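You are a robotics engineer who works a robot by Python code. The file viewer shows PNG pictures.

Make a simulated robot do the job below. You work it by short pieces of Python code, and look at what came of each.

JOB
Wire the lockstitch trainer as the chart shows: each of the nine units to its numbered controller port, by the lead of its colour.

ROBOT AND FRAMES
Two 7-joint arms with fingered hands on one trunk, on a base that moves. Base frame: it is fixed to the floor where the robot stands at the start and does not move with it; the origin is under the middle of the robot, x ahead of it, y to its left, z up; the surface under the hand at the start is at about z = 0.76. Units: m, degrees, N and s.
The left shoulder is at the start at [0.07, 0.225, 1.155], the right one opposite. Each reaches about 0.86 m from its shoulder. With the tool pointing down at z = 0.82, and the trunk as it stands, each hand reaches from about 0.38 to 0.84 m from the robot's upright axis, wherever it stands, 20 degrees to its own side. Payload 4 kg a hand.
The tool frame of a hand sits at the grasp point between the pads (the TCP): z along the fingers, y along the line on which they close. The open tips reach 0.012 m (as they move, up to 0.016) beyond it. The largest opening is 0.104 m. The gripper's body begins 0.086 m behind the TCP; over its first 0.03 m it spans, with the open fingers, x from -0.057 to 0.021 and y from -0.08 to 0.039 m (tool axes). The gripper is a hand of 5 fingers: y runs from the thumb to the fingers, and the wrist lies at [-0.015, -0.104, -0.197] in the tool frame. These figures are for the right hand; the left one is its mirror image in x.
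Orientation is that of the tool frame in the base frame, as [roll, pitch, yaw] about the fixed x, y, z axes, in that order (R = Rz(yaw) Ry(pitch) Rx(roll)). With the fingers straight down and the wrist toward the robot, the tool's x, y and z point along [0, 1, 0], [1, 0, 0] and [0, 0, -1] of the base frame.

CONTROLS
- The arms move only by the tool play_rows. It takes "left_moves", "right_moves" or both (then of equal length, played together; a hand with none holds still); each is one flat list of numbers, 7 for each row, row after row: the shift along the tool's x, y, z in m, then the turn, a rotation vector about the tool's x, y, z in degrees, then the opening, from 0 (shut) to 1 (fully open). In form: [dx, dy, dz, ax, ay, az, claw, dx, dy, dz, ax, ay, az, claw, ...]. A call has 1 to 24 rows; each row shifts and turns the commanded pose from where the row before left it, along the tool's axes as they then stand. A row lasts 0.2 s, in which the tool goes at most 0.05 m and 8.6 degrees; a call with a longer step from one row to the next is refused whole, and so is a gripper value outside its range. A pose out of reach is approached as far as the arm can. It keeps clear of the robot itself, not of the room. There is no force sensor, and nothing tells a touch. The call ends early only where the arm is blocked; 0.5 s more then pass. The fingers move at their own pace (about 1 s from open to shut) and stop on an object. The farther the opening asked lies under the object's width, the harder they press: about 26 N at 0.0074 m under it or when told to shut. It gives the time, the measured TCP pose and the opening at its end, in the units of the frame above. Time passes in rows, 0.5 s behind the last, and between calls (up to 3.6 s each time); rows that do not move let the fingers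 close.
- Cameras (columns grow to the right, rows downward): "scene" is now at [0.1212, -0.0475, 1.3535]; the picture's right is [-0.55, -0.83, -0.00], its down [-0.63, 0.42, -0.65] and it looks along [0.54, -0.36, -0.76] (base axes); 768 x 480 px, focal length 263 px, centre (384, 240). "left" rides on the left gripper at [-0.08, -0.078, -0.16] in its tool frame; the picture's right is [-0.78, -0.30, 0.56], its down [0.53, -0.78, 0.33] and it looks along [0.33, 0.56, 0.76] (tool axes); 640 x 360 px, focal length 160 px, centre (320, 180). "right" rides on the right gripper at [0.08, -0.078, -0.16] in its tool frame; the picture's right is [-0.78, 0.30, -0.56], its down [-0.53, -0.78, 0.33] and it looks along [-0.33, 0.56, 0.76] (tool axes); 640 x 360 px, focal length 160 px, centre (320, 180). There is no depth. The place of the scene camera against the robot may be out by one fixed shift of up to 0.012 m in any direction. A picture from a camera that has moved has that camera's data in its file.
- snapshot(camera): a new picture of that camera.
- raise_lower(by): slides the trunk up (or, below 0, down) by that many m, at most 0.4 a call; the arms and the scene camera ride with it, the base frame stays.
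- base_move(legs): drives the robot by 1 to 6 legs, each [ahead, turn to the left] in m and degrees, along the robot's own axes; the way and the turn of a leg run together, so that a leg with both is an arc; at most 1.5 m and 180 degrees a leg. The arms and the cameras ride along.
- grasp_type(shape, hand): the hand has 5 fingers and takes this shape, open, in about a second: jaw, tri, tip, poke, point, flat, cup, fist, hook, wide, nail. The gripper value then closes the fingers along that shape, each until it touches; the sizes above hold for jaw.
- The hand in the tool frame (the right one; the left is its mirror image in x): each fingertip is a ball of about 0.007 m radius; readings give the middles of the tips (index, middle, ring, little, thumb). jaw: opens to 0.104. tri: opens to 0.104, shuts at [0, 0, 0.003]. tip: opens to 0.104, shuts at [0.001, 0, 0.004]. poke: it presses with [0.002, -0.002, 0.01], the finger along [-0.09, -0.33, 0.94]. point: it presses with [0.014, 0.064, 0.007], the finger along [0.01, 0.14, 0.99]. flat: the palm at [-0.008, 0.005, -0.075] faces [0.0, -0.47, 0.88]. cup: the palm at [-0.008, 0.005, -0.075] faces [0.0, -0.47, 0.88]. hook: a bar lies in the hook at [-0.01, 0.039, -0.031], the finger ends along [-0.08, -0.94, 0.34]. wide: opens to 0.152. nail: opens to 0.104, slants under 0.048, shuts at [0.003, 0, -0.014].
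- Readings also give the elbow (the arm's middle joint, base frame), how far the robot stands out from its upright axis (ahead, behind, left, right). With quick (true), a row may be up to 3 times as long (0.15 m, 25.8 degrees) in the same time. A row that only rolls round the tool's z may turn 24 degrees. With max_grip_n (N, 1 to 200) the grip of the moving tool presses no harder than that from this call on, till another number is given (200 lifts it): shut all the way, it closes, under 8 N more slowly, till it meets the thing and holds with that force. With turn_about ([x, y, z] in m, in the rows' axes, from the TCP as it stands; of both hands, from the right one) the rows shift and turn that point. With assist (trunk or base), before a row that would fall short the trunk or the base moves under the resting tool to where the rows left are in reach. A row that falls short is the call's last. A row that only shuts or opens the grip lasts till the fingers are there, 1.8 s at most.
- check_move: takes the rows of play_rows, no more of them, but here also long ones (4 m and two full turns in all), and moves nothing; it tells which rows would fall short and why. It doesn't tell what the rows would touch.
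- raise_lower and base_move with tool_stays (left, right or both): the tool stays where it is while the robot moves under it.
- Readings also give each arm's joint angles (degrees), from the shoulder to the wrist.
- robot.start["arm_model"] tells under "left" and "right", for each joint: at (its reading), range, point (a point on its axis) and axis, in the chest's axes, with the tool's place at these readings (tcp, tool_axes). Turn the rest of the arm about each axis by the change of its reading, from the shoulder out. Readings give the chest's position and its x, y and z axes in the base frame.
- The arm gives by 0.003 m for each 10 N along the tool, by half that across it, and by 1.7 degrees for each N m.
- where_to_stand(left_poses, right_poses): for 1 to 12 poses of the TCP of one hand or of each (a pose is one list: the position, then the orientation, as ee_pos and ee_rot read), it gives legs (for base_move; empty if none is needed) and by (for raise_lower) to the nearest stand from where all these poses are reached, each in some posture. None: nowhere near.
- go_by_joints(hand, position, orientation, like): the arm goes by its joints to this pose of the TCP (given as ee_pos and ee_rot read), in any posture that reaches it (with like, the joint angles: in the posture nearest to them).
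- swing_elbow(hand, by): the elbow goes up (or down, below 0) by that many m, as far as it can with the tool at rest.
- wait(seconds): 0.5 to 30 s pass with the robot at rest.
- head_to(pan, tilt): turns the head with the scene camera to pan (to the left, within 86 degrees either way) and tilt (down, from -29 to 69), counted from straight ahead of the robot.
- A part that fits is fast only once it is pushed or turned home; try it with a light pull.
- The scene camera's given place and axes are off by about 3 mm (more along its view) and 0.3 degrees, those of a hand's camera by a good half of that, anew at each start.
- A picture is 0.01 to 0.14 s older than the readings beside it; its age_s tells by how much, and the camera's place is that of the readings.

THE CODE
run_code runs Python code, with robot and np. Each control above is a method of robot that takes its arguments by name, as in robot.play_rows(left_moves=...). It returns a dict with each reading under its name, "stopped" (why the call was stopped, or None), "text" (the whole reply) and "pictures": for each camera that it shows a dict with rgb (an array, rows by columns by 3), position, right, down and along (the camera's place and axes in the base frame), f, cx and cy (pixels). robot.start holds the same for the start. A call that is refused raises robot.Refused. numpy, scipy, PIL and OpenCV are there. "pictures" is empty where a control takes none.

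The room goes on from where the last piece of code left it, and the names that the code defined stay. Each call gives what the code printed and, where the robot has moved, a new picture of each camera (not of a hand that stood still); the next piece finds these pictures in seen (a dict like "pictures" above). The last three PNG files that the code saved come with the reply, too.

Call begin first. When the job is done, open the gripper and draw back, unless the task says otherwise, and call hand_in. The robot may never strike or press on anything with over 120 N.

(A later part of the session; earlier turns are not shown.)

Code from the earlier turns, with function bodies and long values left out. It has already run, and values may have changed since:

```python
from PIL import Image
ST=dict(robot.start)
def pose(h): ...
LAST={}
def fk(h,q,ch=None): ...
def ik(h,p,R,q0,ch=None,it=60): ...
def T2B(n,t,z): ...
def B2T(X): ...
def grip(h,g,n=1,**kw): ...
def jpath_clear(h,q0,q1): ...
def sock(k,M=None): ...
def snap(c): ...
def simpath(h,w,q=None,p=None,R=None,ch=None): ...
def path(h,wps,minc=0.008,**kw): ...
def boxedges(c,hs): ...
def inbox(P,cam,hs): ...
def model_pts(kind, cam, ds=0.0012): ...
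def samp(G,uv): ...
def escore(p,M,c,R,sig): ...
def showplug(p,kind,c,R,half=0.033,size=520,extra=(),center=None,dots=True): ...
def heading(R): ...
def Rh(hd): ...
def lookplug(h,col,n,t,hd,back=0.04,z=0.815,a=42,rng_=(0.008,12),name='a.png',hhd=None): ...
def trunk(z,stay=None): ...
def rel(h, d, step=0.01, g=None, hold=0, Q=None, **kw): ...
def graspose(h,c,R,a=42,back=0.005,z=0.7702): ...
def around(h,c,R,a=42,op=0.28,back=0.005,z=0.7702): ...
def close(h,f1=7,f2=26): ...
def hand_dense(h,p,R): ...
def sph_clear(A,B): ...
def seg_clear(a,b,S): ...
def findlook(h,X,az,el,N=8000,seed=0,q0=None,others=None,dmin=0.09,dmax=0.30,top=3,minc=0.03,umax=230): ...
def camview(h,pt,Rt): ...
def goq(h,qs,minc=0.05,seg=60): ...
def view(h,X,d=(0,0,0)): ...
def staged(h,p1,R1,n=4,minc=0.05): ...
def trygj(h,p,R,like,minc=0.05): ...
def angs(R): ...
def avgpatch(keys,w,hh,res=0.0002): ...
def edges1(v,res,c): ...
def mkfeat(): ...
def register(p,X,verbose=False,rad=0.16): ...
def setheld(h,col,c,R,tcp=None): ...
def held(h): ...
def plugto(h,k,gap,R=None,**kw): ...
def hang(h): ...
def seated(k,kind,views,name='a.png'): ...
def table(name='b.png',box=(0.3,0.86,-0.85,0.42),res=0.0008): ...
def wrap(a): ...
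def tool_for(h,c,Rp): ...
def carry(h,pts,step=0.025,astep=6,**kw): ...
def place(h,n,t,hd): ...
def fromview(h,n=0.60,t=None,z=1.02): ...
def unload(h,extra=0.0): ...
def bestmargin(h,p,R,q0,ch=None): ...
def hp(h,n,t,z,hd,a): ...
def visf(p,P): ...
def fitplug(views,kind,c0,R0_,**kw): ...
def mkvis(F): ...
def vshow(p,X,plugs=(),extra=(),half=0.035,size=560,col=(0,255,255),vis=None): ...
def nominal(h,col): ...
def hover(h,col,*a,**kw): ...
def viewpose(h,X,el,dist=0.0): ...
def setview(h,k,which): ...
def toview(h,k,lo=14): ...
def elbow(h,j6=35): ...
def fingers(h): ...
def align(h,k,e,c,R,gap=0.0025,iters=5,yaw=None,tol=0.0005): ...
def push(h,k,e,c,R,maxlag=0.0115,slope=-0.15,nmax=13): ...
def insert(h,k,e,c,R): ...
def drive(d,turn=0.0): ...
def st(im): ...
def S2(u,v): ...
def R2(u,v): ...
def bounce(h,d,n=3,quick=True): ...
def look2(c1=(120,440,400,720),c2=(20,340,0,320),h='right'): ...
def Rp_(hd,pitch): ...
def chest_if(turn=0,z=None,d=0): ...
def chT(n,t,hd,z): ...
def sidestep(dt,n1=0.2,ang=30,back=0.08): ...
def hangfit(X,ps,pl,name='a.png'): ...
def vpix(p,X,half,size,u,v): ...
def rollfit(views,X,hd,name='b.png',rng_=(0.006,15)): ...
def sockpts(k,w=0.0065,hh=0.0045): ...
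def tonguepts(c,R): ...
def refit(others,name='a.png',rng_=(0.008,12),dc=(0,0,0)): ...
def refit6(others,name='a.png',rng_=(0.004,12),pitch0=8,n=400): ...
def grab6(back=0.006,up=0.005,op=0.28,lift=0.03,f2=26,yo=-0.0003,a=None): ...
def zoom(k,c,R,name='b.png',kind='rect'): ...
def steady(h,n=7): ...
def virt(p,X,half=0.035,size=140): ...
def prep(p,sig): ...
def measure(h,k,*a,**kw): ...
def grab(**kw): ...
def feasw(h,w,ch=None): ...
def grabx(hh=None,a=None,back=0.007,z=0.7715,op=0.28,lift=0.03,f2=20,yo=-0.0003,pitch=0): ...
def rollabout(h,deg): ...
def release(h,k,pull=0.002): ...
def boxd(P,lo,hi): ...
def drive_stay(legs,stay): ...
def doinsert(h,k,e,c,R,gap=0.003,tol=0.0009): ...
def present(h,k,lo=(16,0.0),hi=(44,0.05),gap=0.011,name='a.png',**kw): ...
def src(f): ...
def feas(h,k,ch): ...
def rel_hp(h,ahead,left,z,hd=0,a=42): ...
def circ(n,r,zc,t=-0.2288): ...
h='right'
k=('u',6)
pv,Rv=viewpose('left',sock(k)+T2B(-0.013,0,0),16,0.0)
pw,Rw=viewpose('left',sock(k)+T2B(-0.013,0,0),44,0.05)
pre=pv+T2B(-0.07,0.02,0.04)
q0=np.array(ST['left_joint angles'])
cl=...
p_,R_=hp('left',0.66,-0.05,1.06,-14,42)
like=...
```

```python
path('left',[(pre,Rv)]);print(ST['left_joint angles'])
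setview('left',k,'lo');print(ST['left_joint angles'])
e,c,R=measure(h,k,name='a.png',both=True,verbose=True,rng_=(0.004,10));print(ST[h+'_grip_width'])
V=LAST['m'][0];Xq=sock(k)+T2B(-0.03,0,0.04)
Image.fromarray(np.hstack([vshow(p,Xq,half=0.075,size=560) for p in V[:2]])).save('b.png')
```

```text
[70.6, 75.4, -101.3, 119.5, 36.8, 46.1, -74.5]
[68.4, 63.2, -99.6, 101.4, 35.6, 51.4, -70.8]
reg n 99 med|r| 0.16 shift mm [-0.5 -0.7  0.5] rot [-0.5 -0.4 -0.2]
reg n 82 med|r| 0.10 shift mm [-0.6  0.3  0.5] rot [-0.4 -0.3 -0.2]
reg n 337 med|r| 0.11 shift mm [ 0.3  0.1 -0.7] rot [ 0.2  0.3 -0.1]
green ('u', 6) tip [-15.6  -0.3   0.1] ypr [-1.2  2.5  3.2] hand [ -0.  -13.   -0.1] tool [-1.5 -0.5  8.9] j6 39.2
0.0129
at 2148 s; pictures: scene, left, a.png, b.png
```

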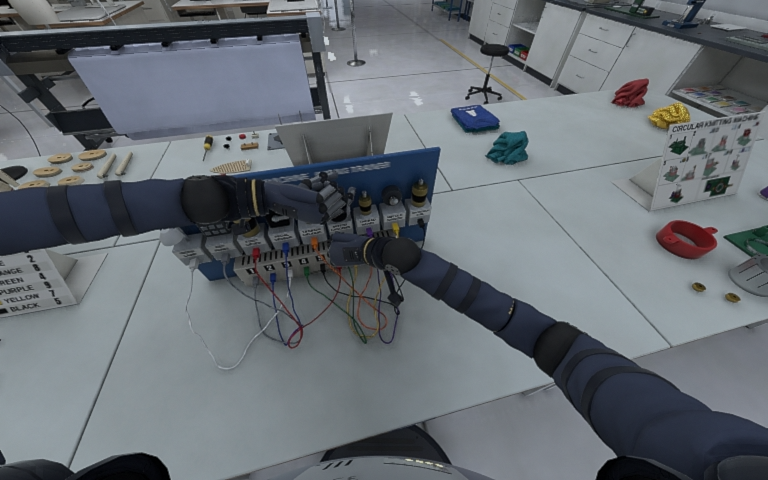

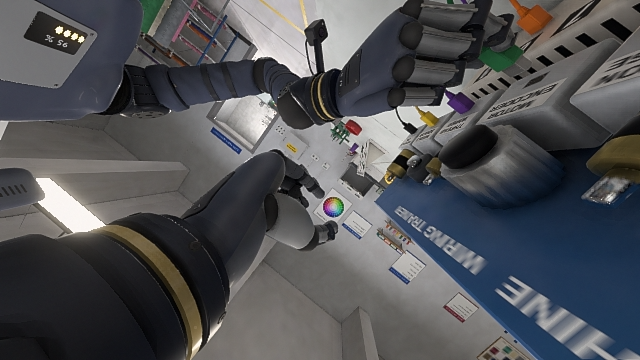

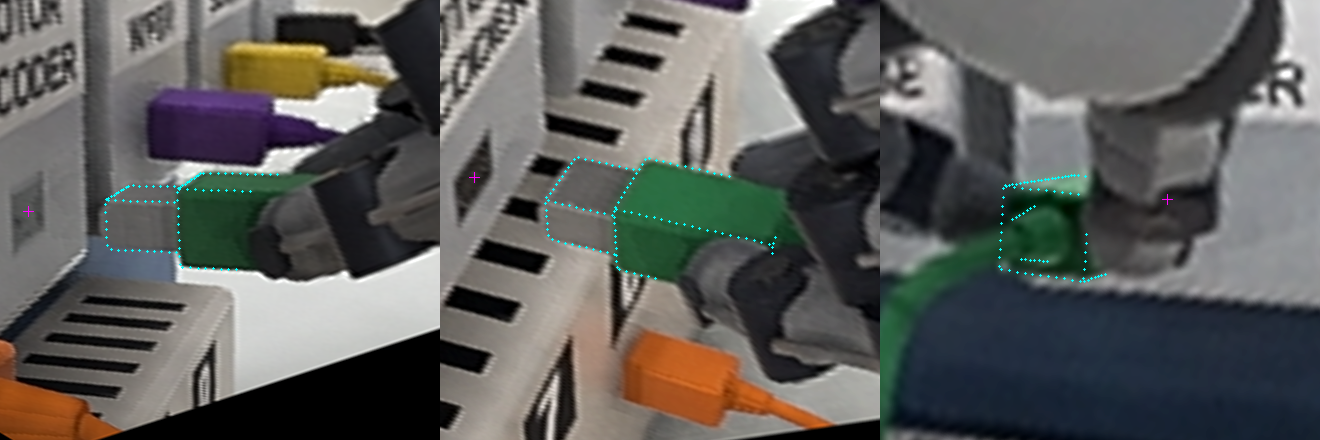

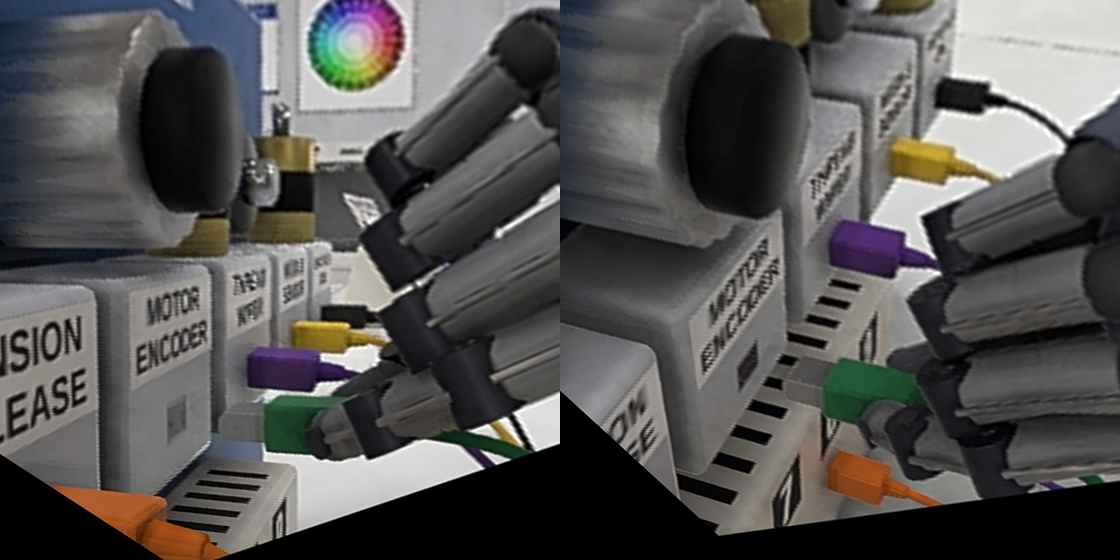

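```python
e,c,R,ok=doinsert(h,k,e,c,R)
```

```text
green ('u', 6) tip [-3.5 -0.2 -0.8] ypr [-0.3  0.1  0.8] hand [  2.1 -15.2  -2.8] tool [-1.1  0.8  9.2] j6 37.7
green ('u', 6) tip [-3.8  3.2  0.7] ypr [ 4.3 -1.2  0.5] hand [  2.1 -15.2  -2.8] tool [-1.3  1.8  8.3] j6 37.7
green ('u', 6) tip [-3.   0.5 -4.8] ypr [ 4.5  4.7 -6.8] hand [ -0.3 -14.3  -3.3] tool [ 0.6 -0.8  9.7] j6 40.5
green ('u', 6) tip [-4.1 -2.6 -2.4] ypr [-3.  2.  0.] hand [ -3.8 -16.8   1.1] tool [ 0.8 -1.6 10.6] j6 36.2
not aligned
at 2158 s; pictures: scene, right, a.png
```

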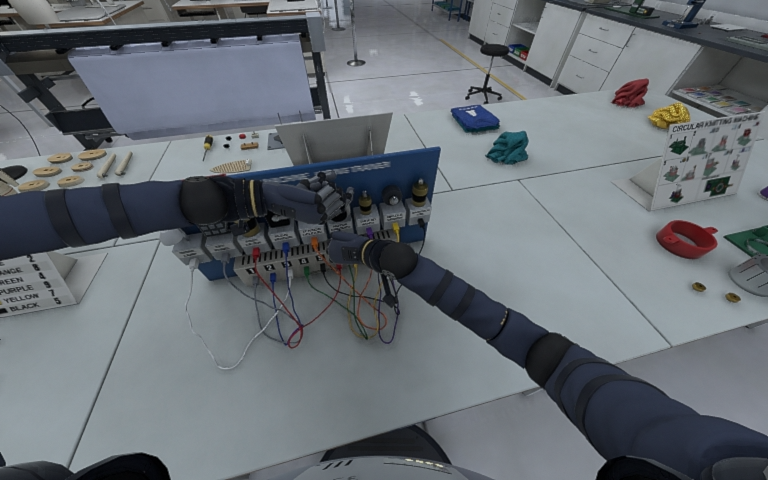

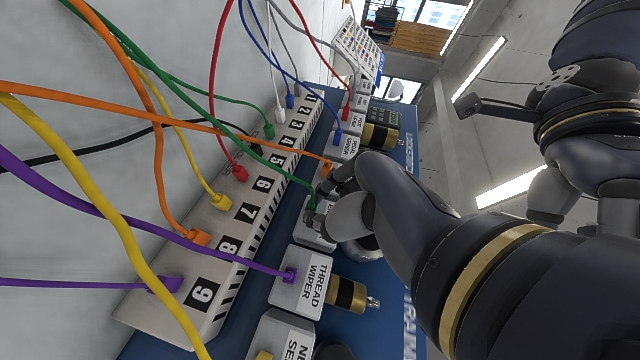

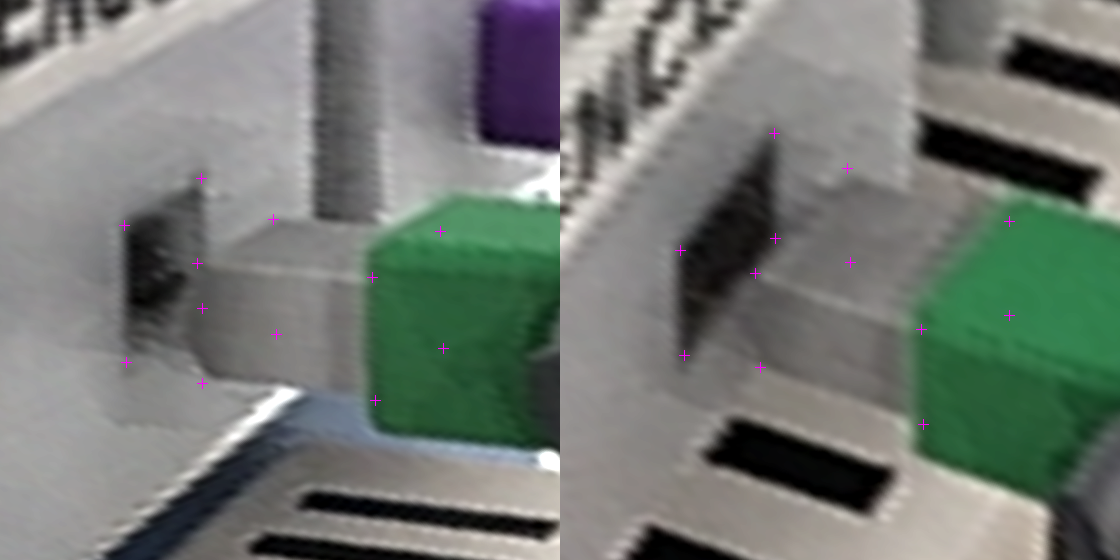

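```python
for i in range(4):
    e,c,R=measure(h,k,name='a.png',both=True,rng_=(0.003,6))
    print(np.round(B2T(pose(h)[0]),4),ST[h+'_grip_width'],ST[h+'_fingertips'][0],ST[h+'_fingertips'][4])
zoom(k,c,R,'b.png',kind='rect')
```

```text
green ('u', 6) tip [-4.5 -2.4 -2.1] ypr [-4.8  2.8 11.1] hand [ -3.7 -17.    1.2] tool [ 0.4  0.1 10.1] j6 36.2
[ 0.7504 -0.2287  0.9297] 0.0111 [0.0032, 0.0122, 0.0038] [0.0078, -0.0098, 0.0022]
green ('u', 6) tip [-4.3 -5.8 -3.1] ypr [-9.1  5.9  9.9] hand [ -3.8 -17.    1.3] tool [1.  1.  9.5] j6 36.2
[ 0.7516 -0.2313  0.9302] 0.0121 [0.0005, 0.0134, 0.0036] [0.0037, -0.0109, 0.0025]
green ('u', 6) tip [-4.7 -5.9 -0.4] ypr [-13.1   4.1   6.1] hand [ -3.7 -17.    1.2] tool [-0.5  2.2  8.2] j6 35.9
[ 0.7517 -0.2309  0.9301] 0.0121 [0.002, 0.0113, 0.003] [0.001, -0.0118, 0.0026]
green ('u', 6) tip [-3.2 -5.8  0.3] ypr [-9.5  4.4  2.1] hand [ -3.8 -17.    1.3] tool [-1.9  1.2  9.1] j6 35.9
[ 0.7516 -0.2313  0.9302] 0.0125 [0.002, 0.0113, 0.003] [-0.0008, -0.012, 0.0021]
at 2164 s; pictures: scene, a.png, b.png
```

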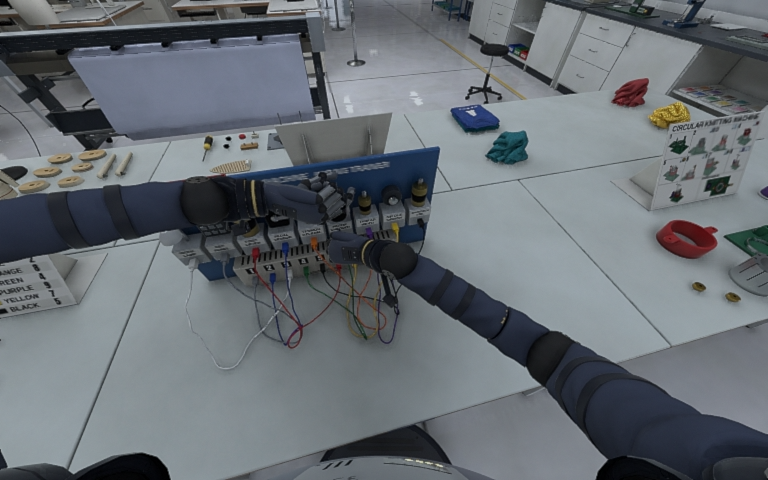

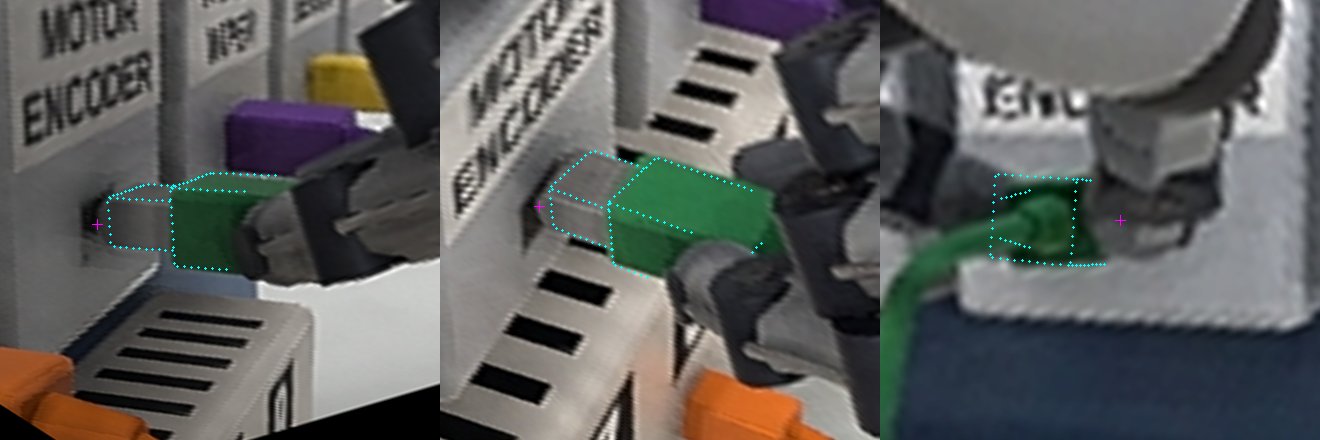

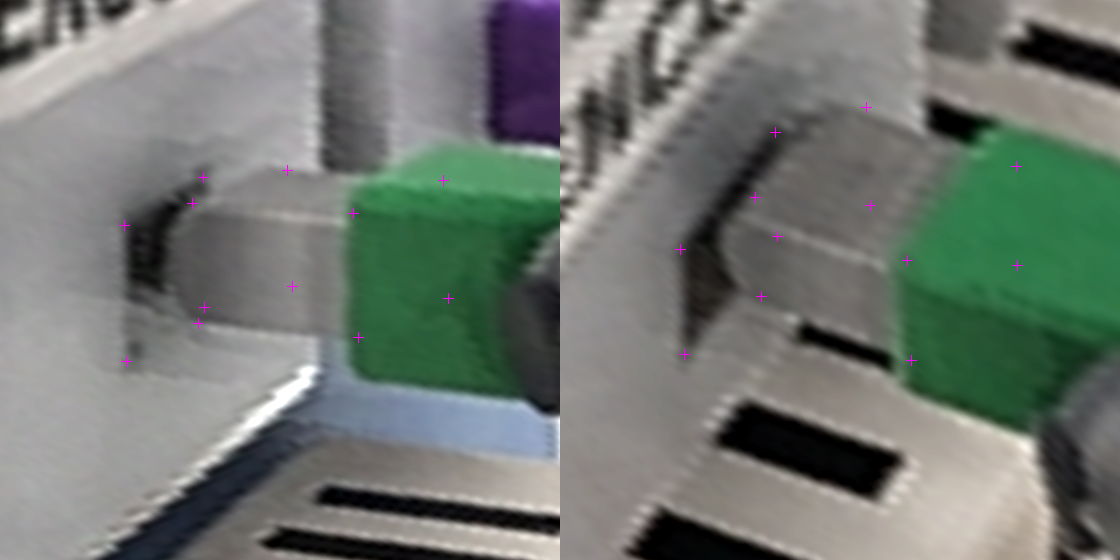

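```python
rel(h,T2B(-0.004,0,0),step=0.004,max_grip_n=13)
for i in range(4):
    grip(h,0,n=2);print(np.round(B2T(pose(h)[0]),4),ST[h+'_grip_width'],ST[h+'_fingertips'][0],ST[h+'_fingertips'][4])
e,c,R=measure(h,k,name='a.png',both=True,rng_=(0.004,12),prior=6,n=600)
print(np.round(B2T(pose(h)[0]),4),ST[h+'_grip_width'],ST[h+'_fingertips'][0],ST[h+'_fingertips'][4])
```

```text
[ 0.7467 -0.2297  0.9296] 0.0127 [0.0017, 0.0115, 0.0023] [0.0007, -0.0114, 0.0015]
[ 0.7467 -0.2297  0.9297] 0.0127 [0.0017, 0.0115, 0.0023] [0.0007, -0.0114, 0.0015]
[ 0.7467 -0.2297  0.9297] 0.0127 [0.0017, 0.0115, 0.0023] [0.0007, -0.0114, 0.0015]
[ 0.7467 -0.2297  0.9296] 0.0127 [0.0017, 0.0115, 0.0023] [0.0007, -0.0114, 0.0015]
green ('u', 6) tip [-6.7 -5.4 -1.6] ypr [-8.4  2.9  2.3] hand [ -3.6 -16.9   1.1] tool [-0.  -0.1 11.2] j6 36.1
[ 0.7471 -0.23    0.9305] 0.0132 [0.0017, 0.0115, 0.0023] [0.0032, -0.0116, 0.0019]
at 2168 s; pictures: scene, right, left, a.png
```

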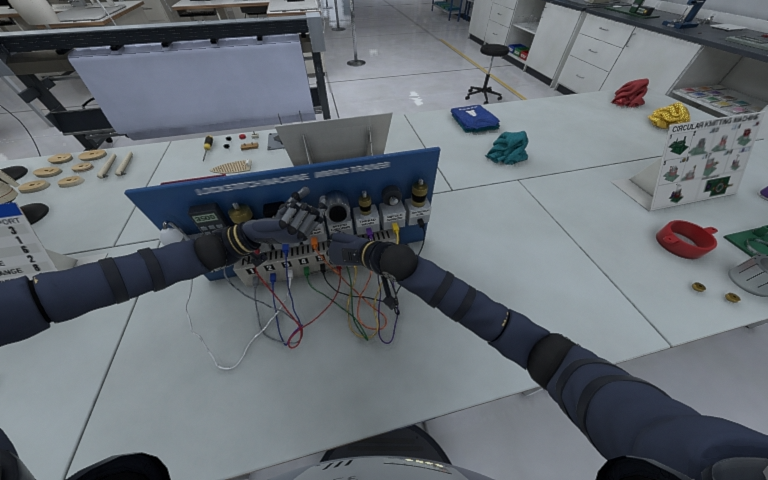

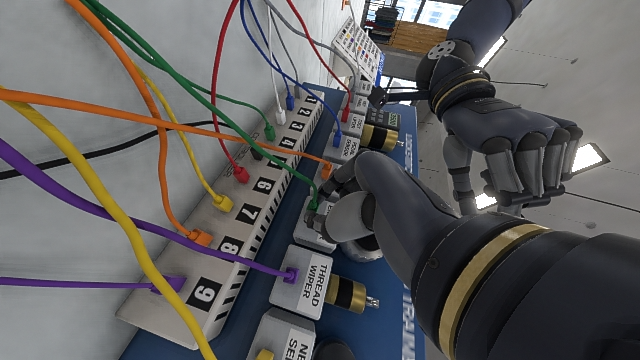

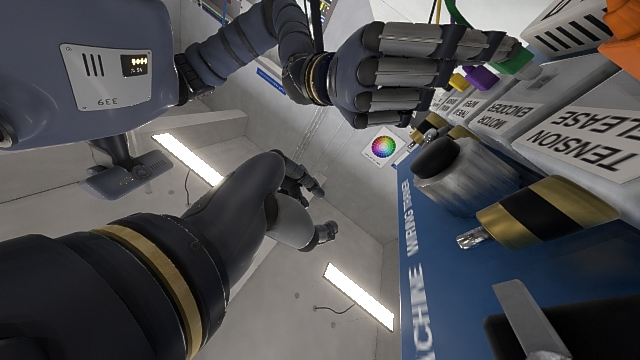

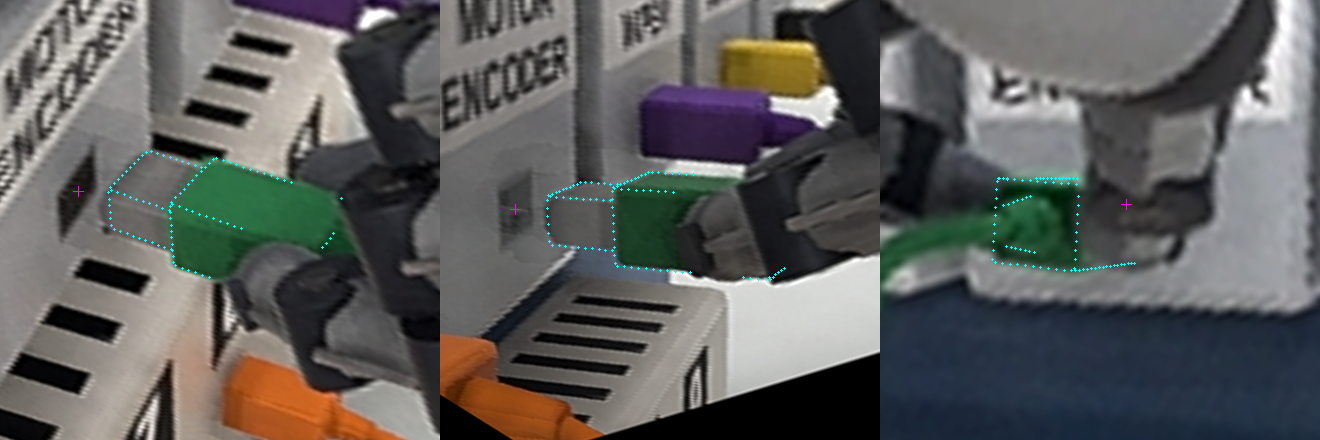

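```python
e,c,R=align(h,k,e,c,R,gap=0.004,iters=2)
for i in range(2):
    e,c,R=measure(h,k,name='a.png',both=True,rng_=(0.003,6))
    print(np.round(B2T(pose(h)[0]),4),ST[h+'_grip_width'],ST[h+'_fingertips'][0],ST[h+'_fingertips'][4])
zoom(k,c,R,'b.png',kind='rect')
```

```text
green ('u', 6) tip [-4.2 -0.4 -0.5] ypr [-0.1  1.9  1.1] hand [  4.4 -19.6  -0.6] tool [-0.4 -0.7 11.9] j6 29.4
green ('u', 6) tip [-4.2  0.7  0.8] ypr [1.  0.1 0.4] hand [  4.4 -19.6  -0.7] tool [-0.8 -0.6 11.6] j6 29.3
[ 0.7483 -0.2286  0.9306] 0.0119 [0.0017, 0.0115, 0.0023] [0.0018, -0.0116, 0.0024]
green ('u', 6) tip [-4.4  1.4  1.1] ypr [ 2.1 -0.9  0.7] hand [  4.5 -19.5  -0.7] tool [-0.8  0.1 11.5] j6 29.3
[ 0.7482 -0.2291  0.9305] 0.0119 [0.0017, 0.0115, 0.0023] [0.0018, -0.0116, 0.0024]
at 2173 s; pictures: scene, right, left, a.png, b.png
```

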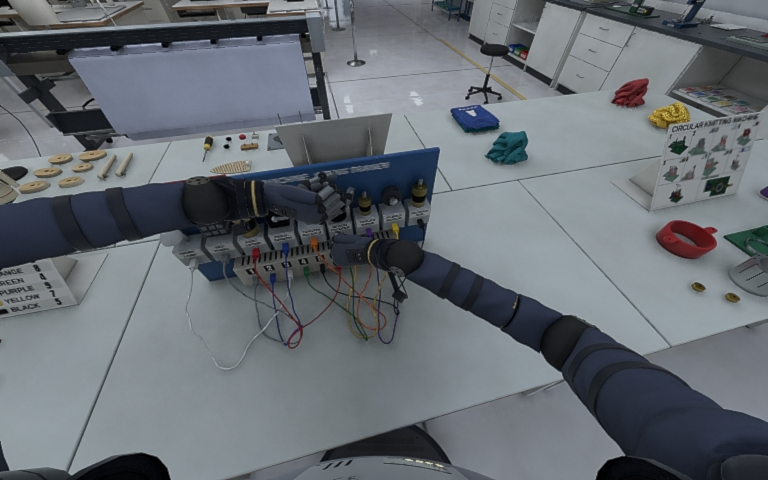

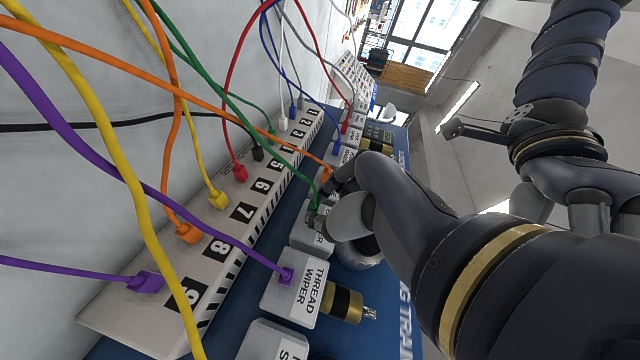

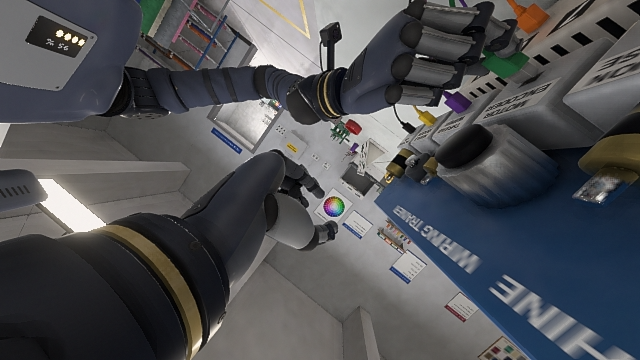

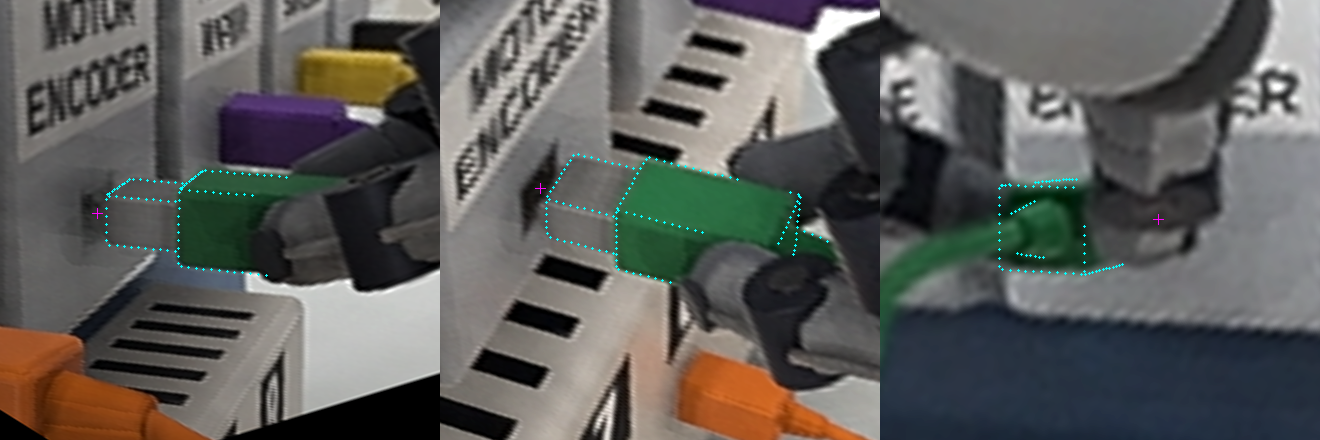

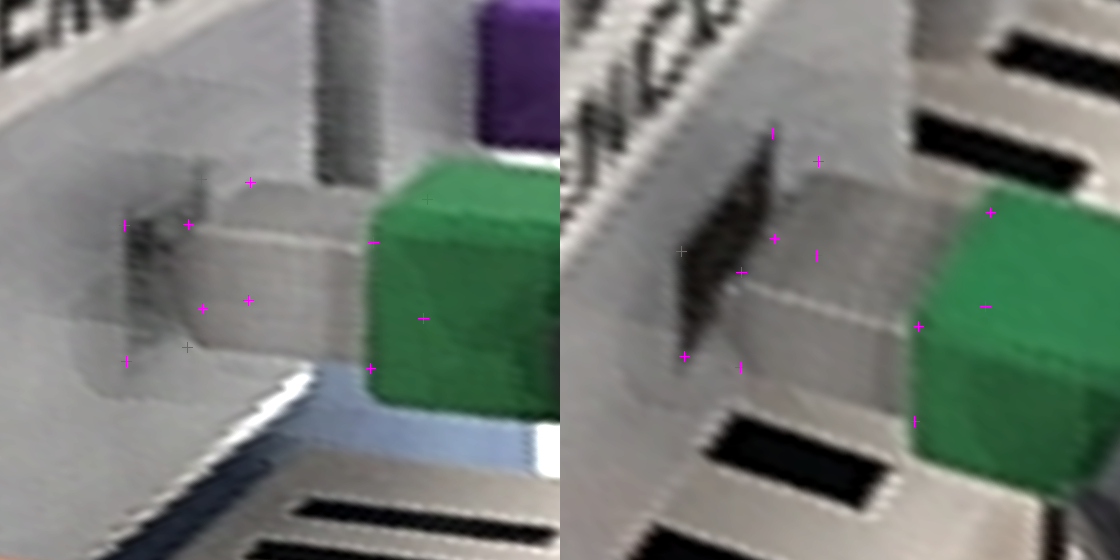

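```python
setview('left',k,'lo')
e,c,R=measure(h,k,name='a.png',rng_=(0.002,4))
cmd=e[0]
st=0.0028-cmd;rel(h,T2B(st,-0.0007,-0.6*e[2]),step=0.002);cmd+=st
e,c,R=measure(h,k,name='b.png',n=200,rng_=(0.003,5));print('cmd',cmd)
if e[0]>0.0003:
    rel(h,T2B(0.003,0,0),step=0.0015);cmd+=0.003
    e,c,R=measure(h,k,name='b.png',n=200,rng_=(0.003,5));print('cmd',cmd,ST[h+'_grip_width'])
```

```text
green ('u', 6) tip [-4.1  0.6  1.1] ypr [ 0.6 -0.6 -0.2] hand [  4.4 -19.6  -0.6] tool [-0.7 -0.4 11.5] j6 29.6
green ('u', 6) tip [-1.  -2.3  0. ] ypr [-1.7  0.3 -1.7] hand [  4.3 -19.5  -0.5] tool [-0.5 -1.   9.9] j6 29.0
cmd 0.0028000000000000004
at 2176 s; pictures: scene, right, left, a.png, b.png
```

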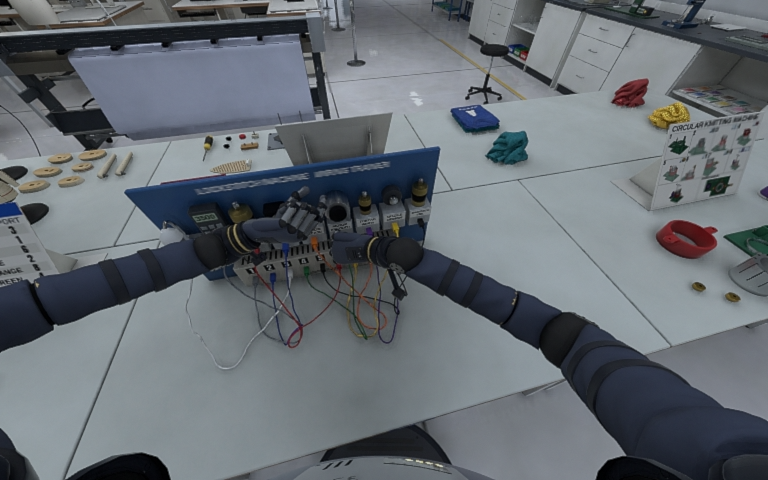

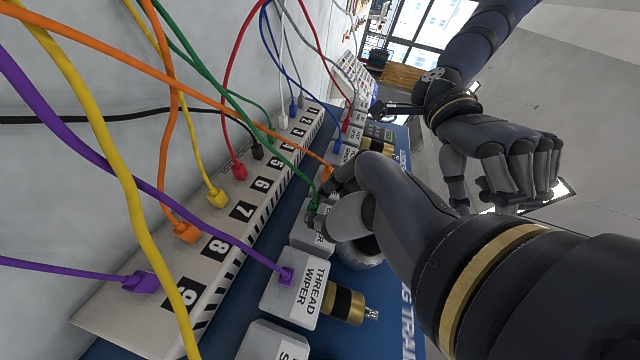

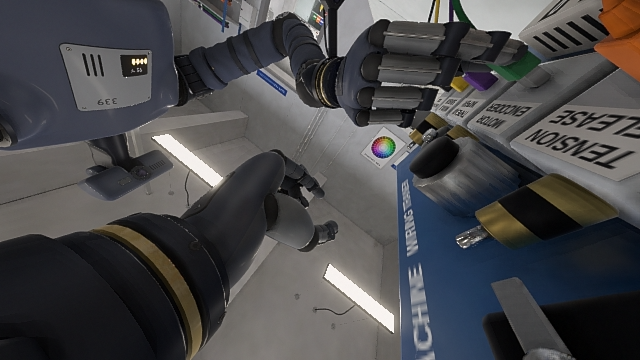

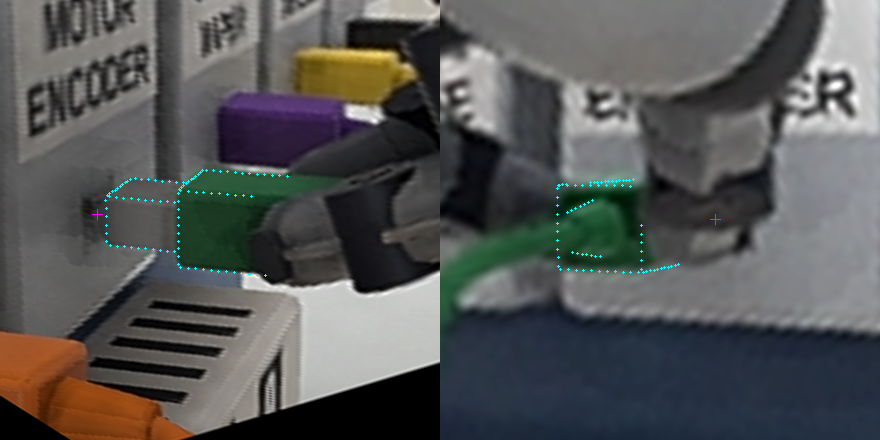

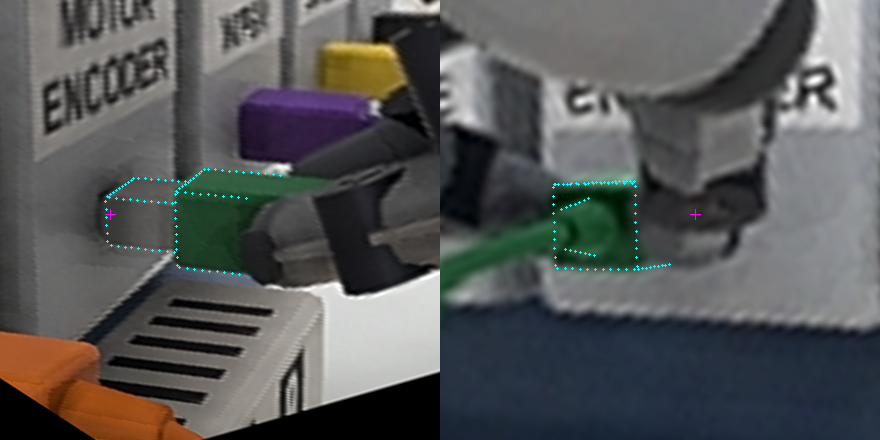

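```python
rel(h,T2B(-0.0035,0,0),step=0.002);rel(h,T2B(0,0.002,0),step=0.002)
e,c,R=measure(h,k,name='a.png',both=True,rng_=(0.003,5))
e,c,R=measure(h,k,name='a.png',both=True,rng_=(0.002,4))
zoom(k,c,R,'b.png',kind='rect');print(ST[h+'_grip_width'],ST[h+'_fingertips'][0],ST[h+'_fingertips'][4])
```

```text
green ('u', 6) tip [-1.3  1.4  0.5] ypr [-0.8 -0.9 -0.5] hand [  4.3 -19.6  -0.7] tool [-0.5 -0.1 10.2] j6 29.4
green ('u', 6) tip [-0.8  1.1 -0. ] ypr [-1.5  0.1  0.5] hand [  4.4 -19.4  -0.6] tool [-0.2  0.2  9.9] j6 29.4
0.0125 [0.002, 0.0113, 0.0045] [0.0013, -0.0117, 0.0021]
at 2179 s; pictures: scene, a.png, b.png
```

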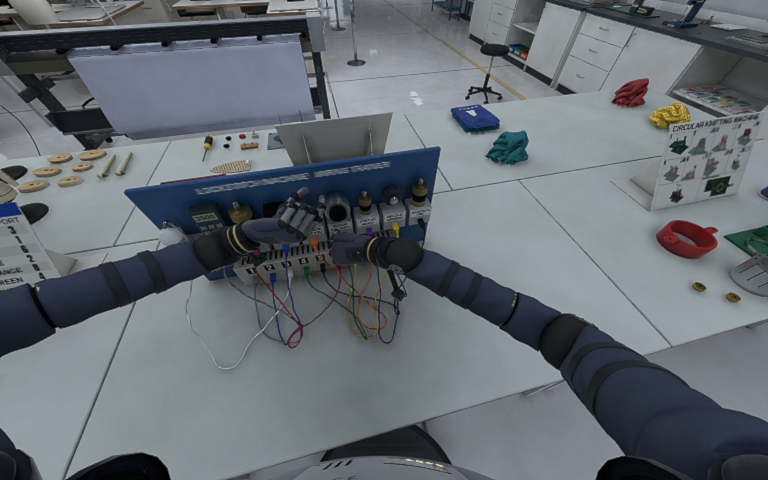

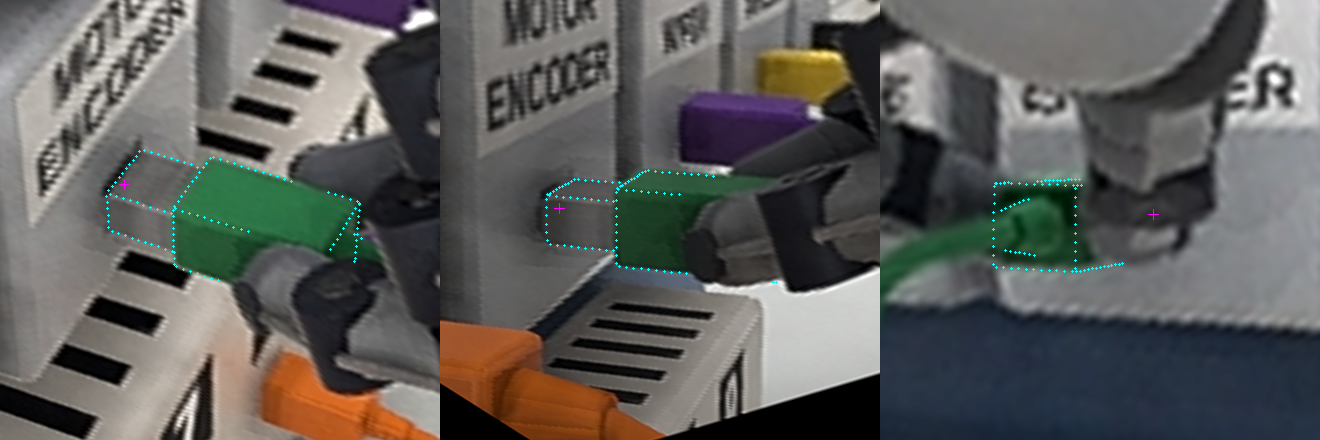

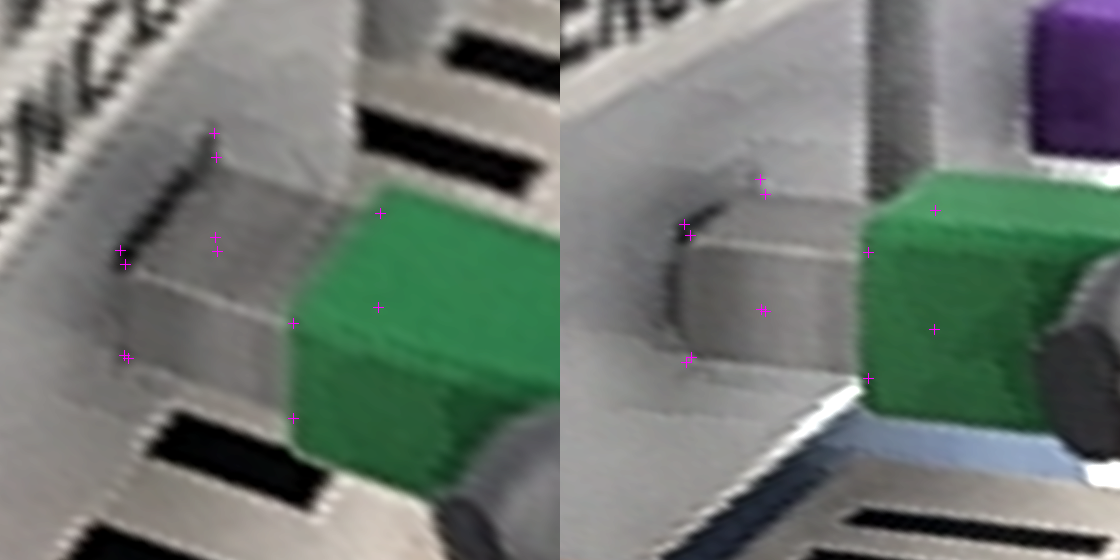

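```python
rel(h,T2B(0.0,-0.0008,0.0002),step=0.002);rel(h,T2B(0.003,0,0),step=0.001);cmd=0.0022
e,c,R=measure(h,k,name='b.png',n=200,rng_=(0.003,5));print('cmd',cmd)
if e[0]>0.0002:
    rel(h,T2B(0.003,0,0),step=0.0015);cmd+=0.003
    e,c,R=measure(h,k,name='b.png',n=200,rng_=(0.003,5));print('cmd',cmd,ST[h+'_grip_width'])
```

```text
green ('u', 6) tip [-1.  -1.9  0.1] ypr [-2.8  0.5 -0.4] hand [  4.5 -19.5  -0.7] tool [ 0.6 -0.5 11.1] j6 29.3
cmd 0.0022
at 2181 s; pictures: scene, b.png
```

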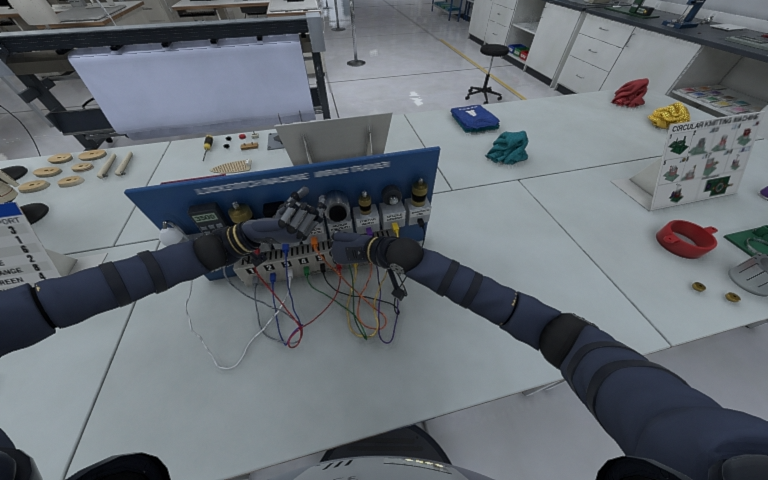

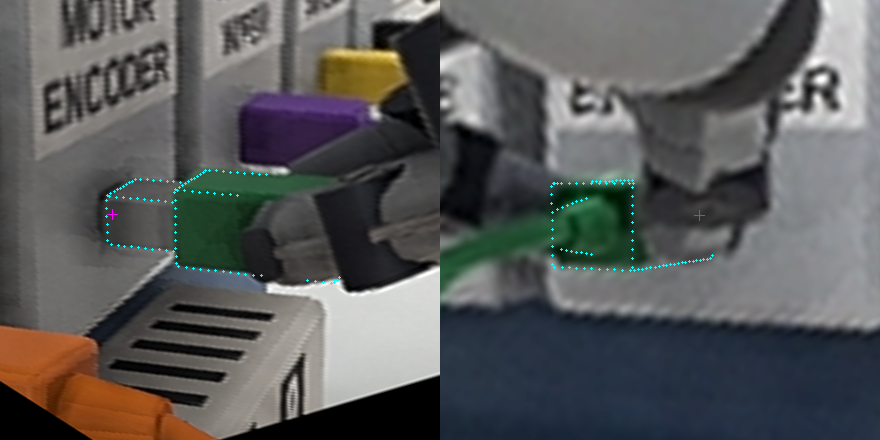

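```python
e,c,R=measure(h,k,name='a.png',both=True,rng_=(0.002,4));print(np.round(B2T(pose(h)[0]),4))
zoom(k,c,R,'b.png',kind='rect')
rel(h,T2B(0,np.clip(-e[1],-0.0015,0.0015),-0.6*e[2]),step=0.0005)
e,c,R=measure(h,k,name='a.png',both=True,rng_=(0.003,4));print(np.round(B2T(pose(h)[0]),4))
zoom(k,c,R,'c.png',kind='rect')
```

```text
green ('u', 6) tip [-0.8  0.3 -0.1] ypr [-0.1  0.8 -0.2] hand [  4.5 -19.5  -0.7] tool [ 0.7 -0.3  9.3] j6 29.3
[ 0.7545 -0.2286  0.9303]
green ('u', 6) tip [-1.3  1.   0.5] ypr [ 1.5  0.5 -0.5] hand [  4.5 -19.5  -0.7] tool [ 0.6 -0.3  8.7] j6 29.3
[ 0.7545 -0.2286  0.9304]
at 2185 s; pictures: scene, b.png, a.png, c.png
```

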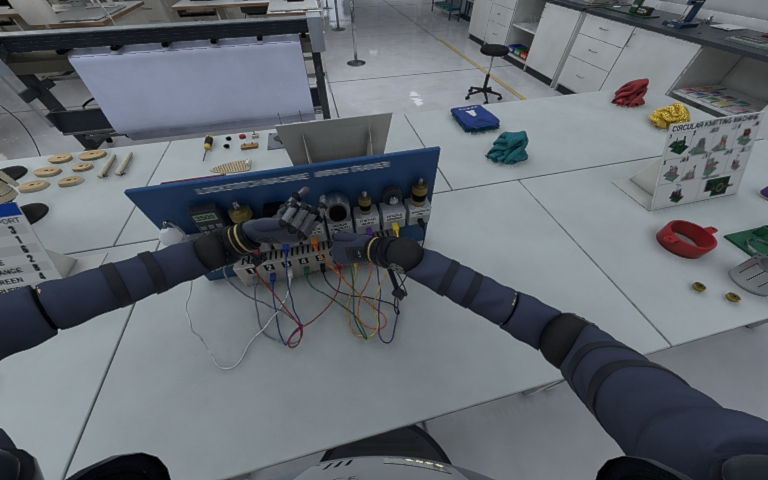

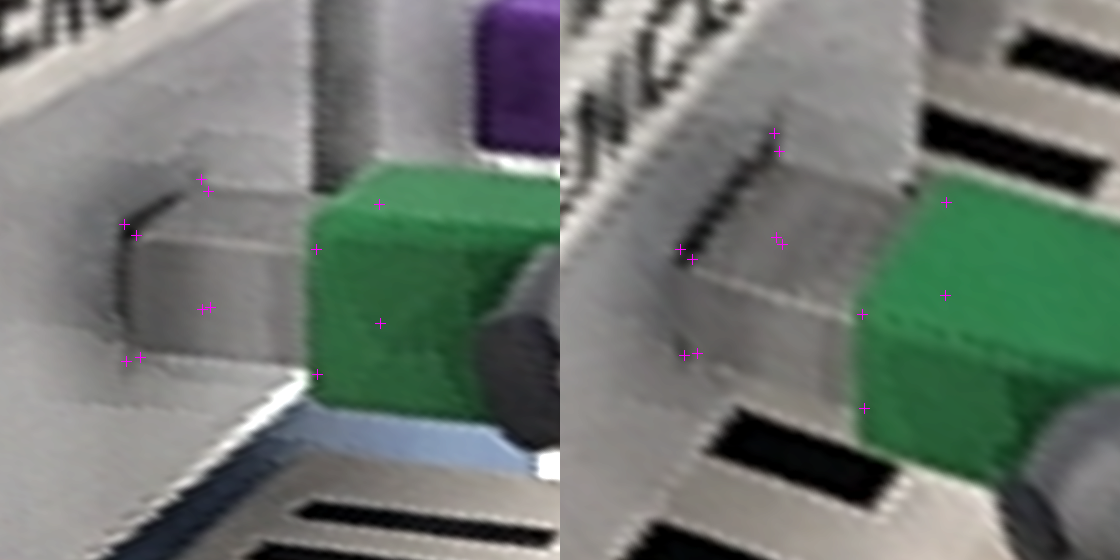

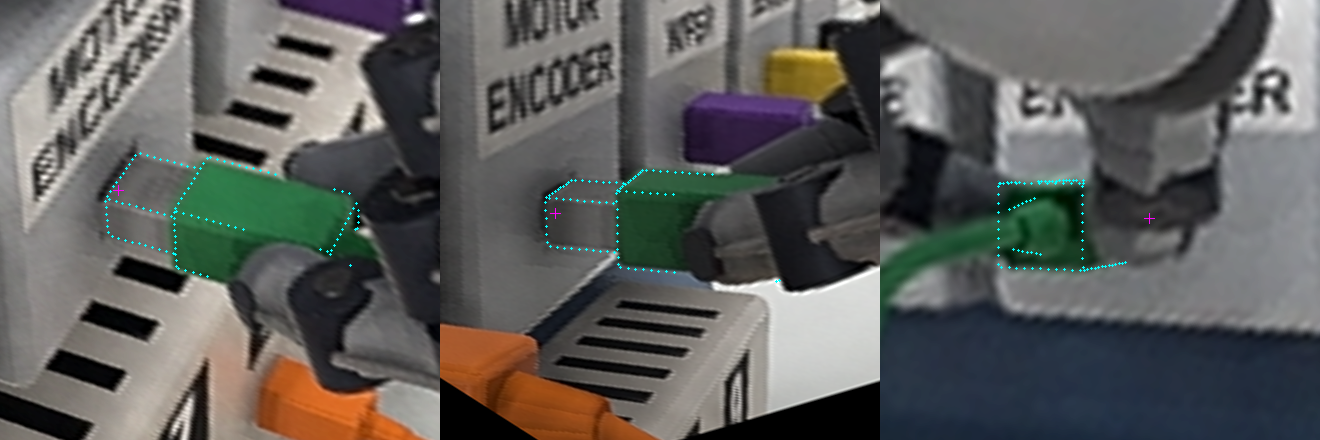

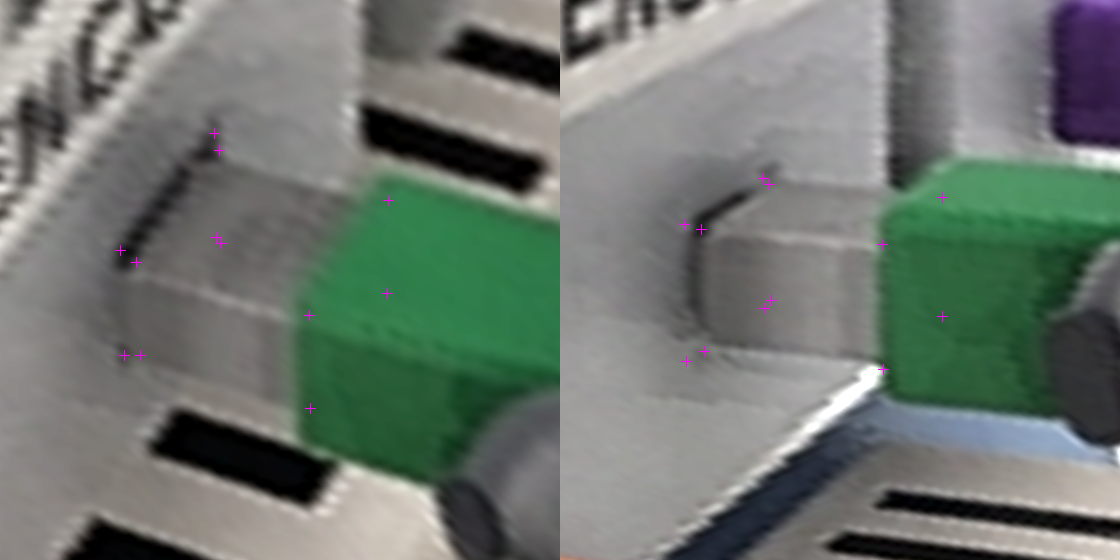

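```python
rel(h,T2B(-0.002,0,0),step=0.002);rel(h,T2B(0,-0.0013,-0.0002),step=0.001);print(np.round(B2T(pose(h)[0]),4))
e,c,R=measure(h,k,name='a.png',both=True,rng_=(0.002,4));zoom(k,c,R,'b.png',kind='rect')
rel(h,T2B(0.003,0,0),step=0.001);print(np.round(B2T(pose(h)[0]),4))
e,c,R=measure(h,k,name='a.png',both=True,rng_=(0.003,4));zoom(k,c,R,'c.png',kind='rect')
```

```text
[ 0.7531 -0.2301  0.9301]
green ('u', 6) tip [-0.4 -1.6  0.1] ypr [ 0.6  0.5 -1.5] hand [  4.5 -19.5  -0.7] tool [ 0.6 -2.   9.3] j6 28.7
[ 0.7566 -0.2301  0.9295]
green ('u', 6) tip [ 1.4 -1.  -0.3] ypr [ 1.3  1.4 -1. ] hand [  4.5 -19.5  -0.7] tool [ 0.3 -0.8  8.7] j6 28.4
at 2190 s; pictures: scene, b.png, a.png, c.png
```

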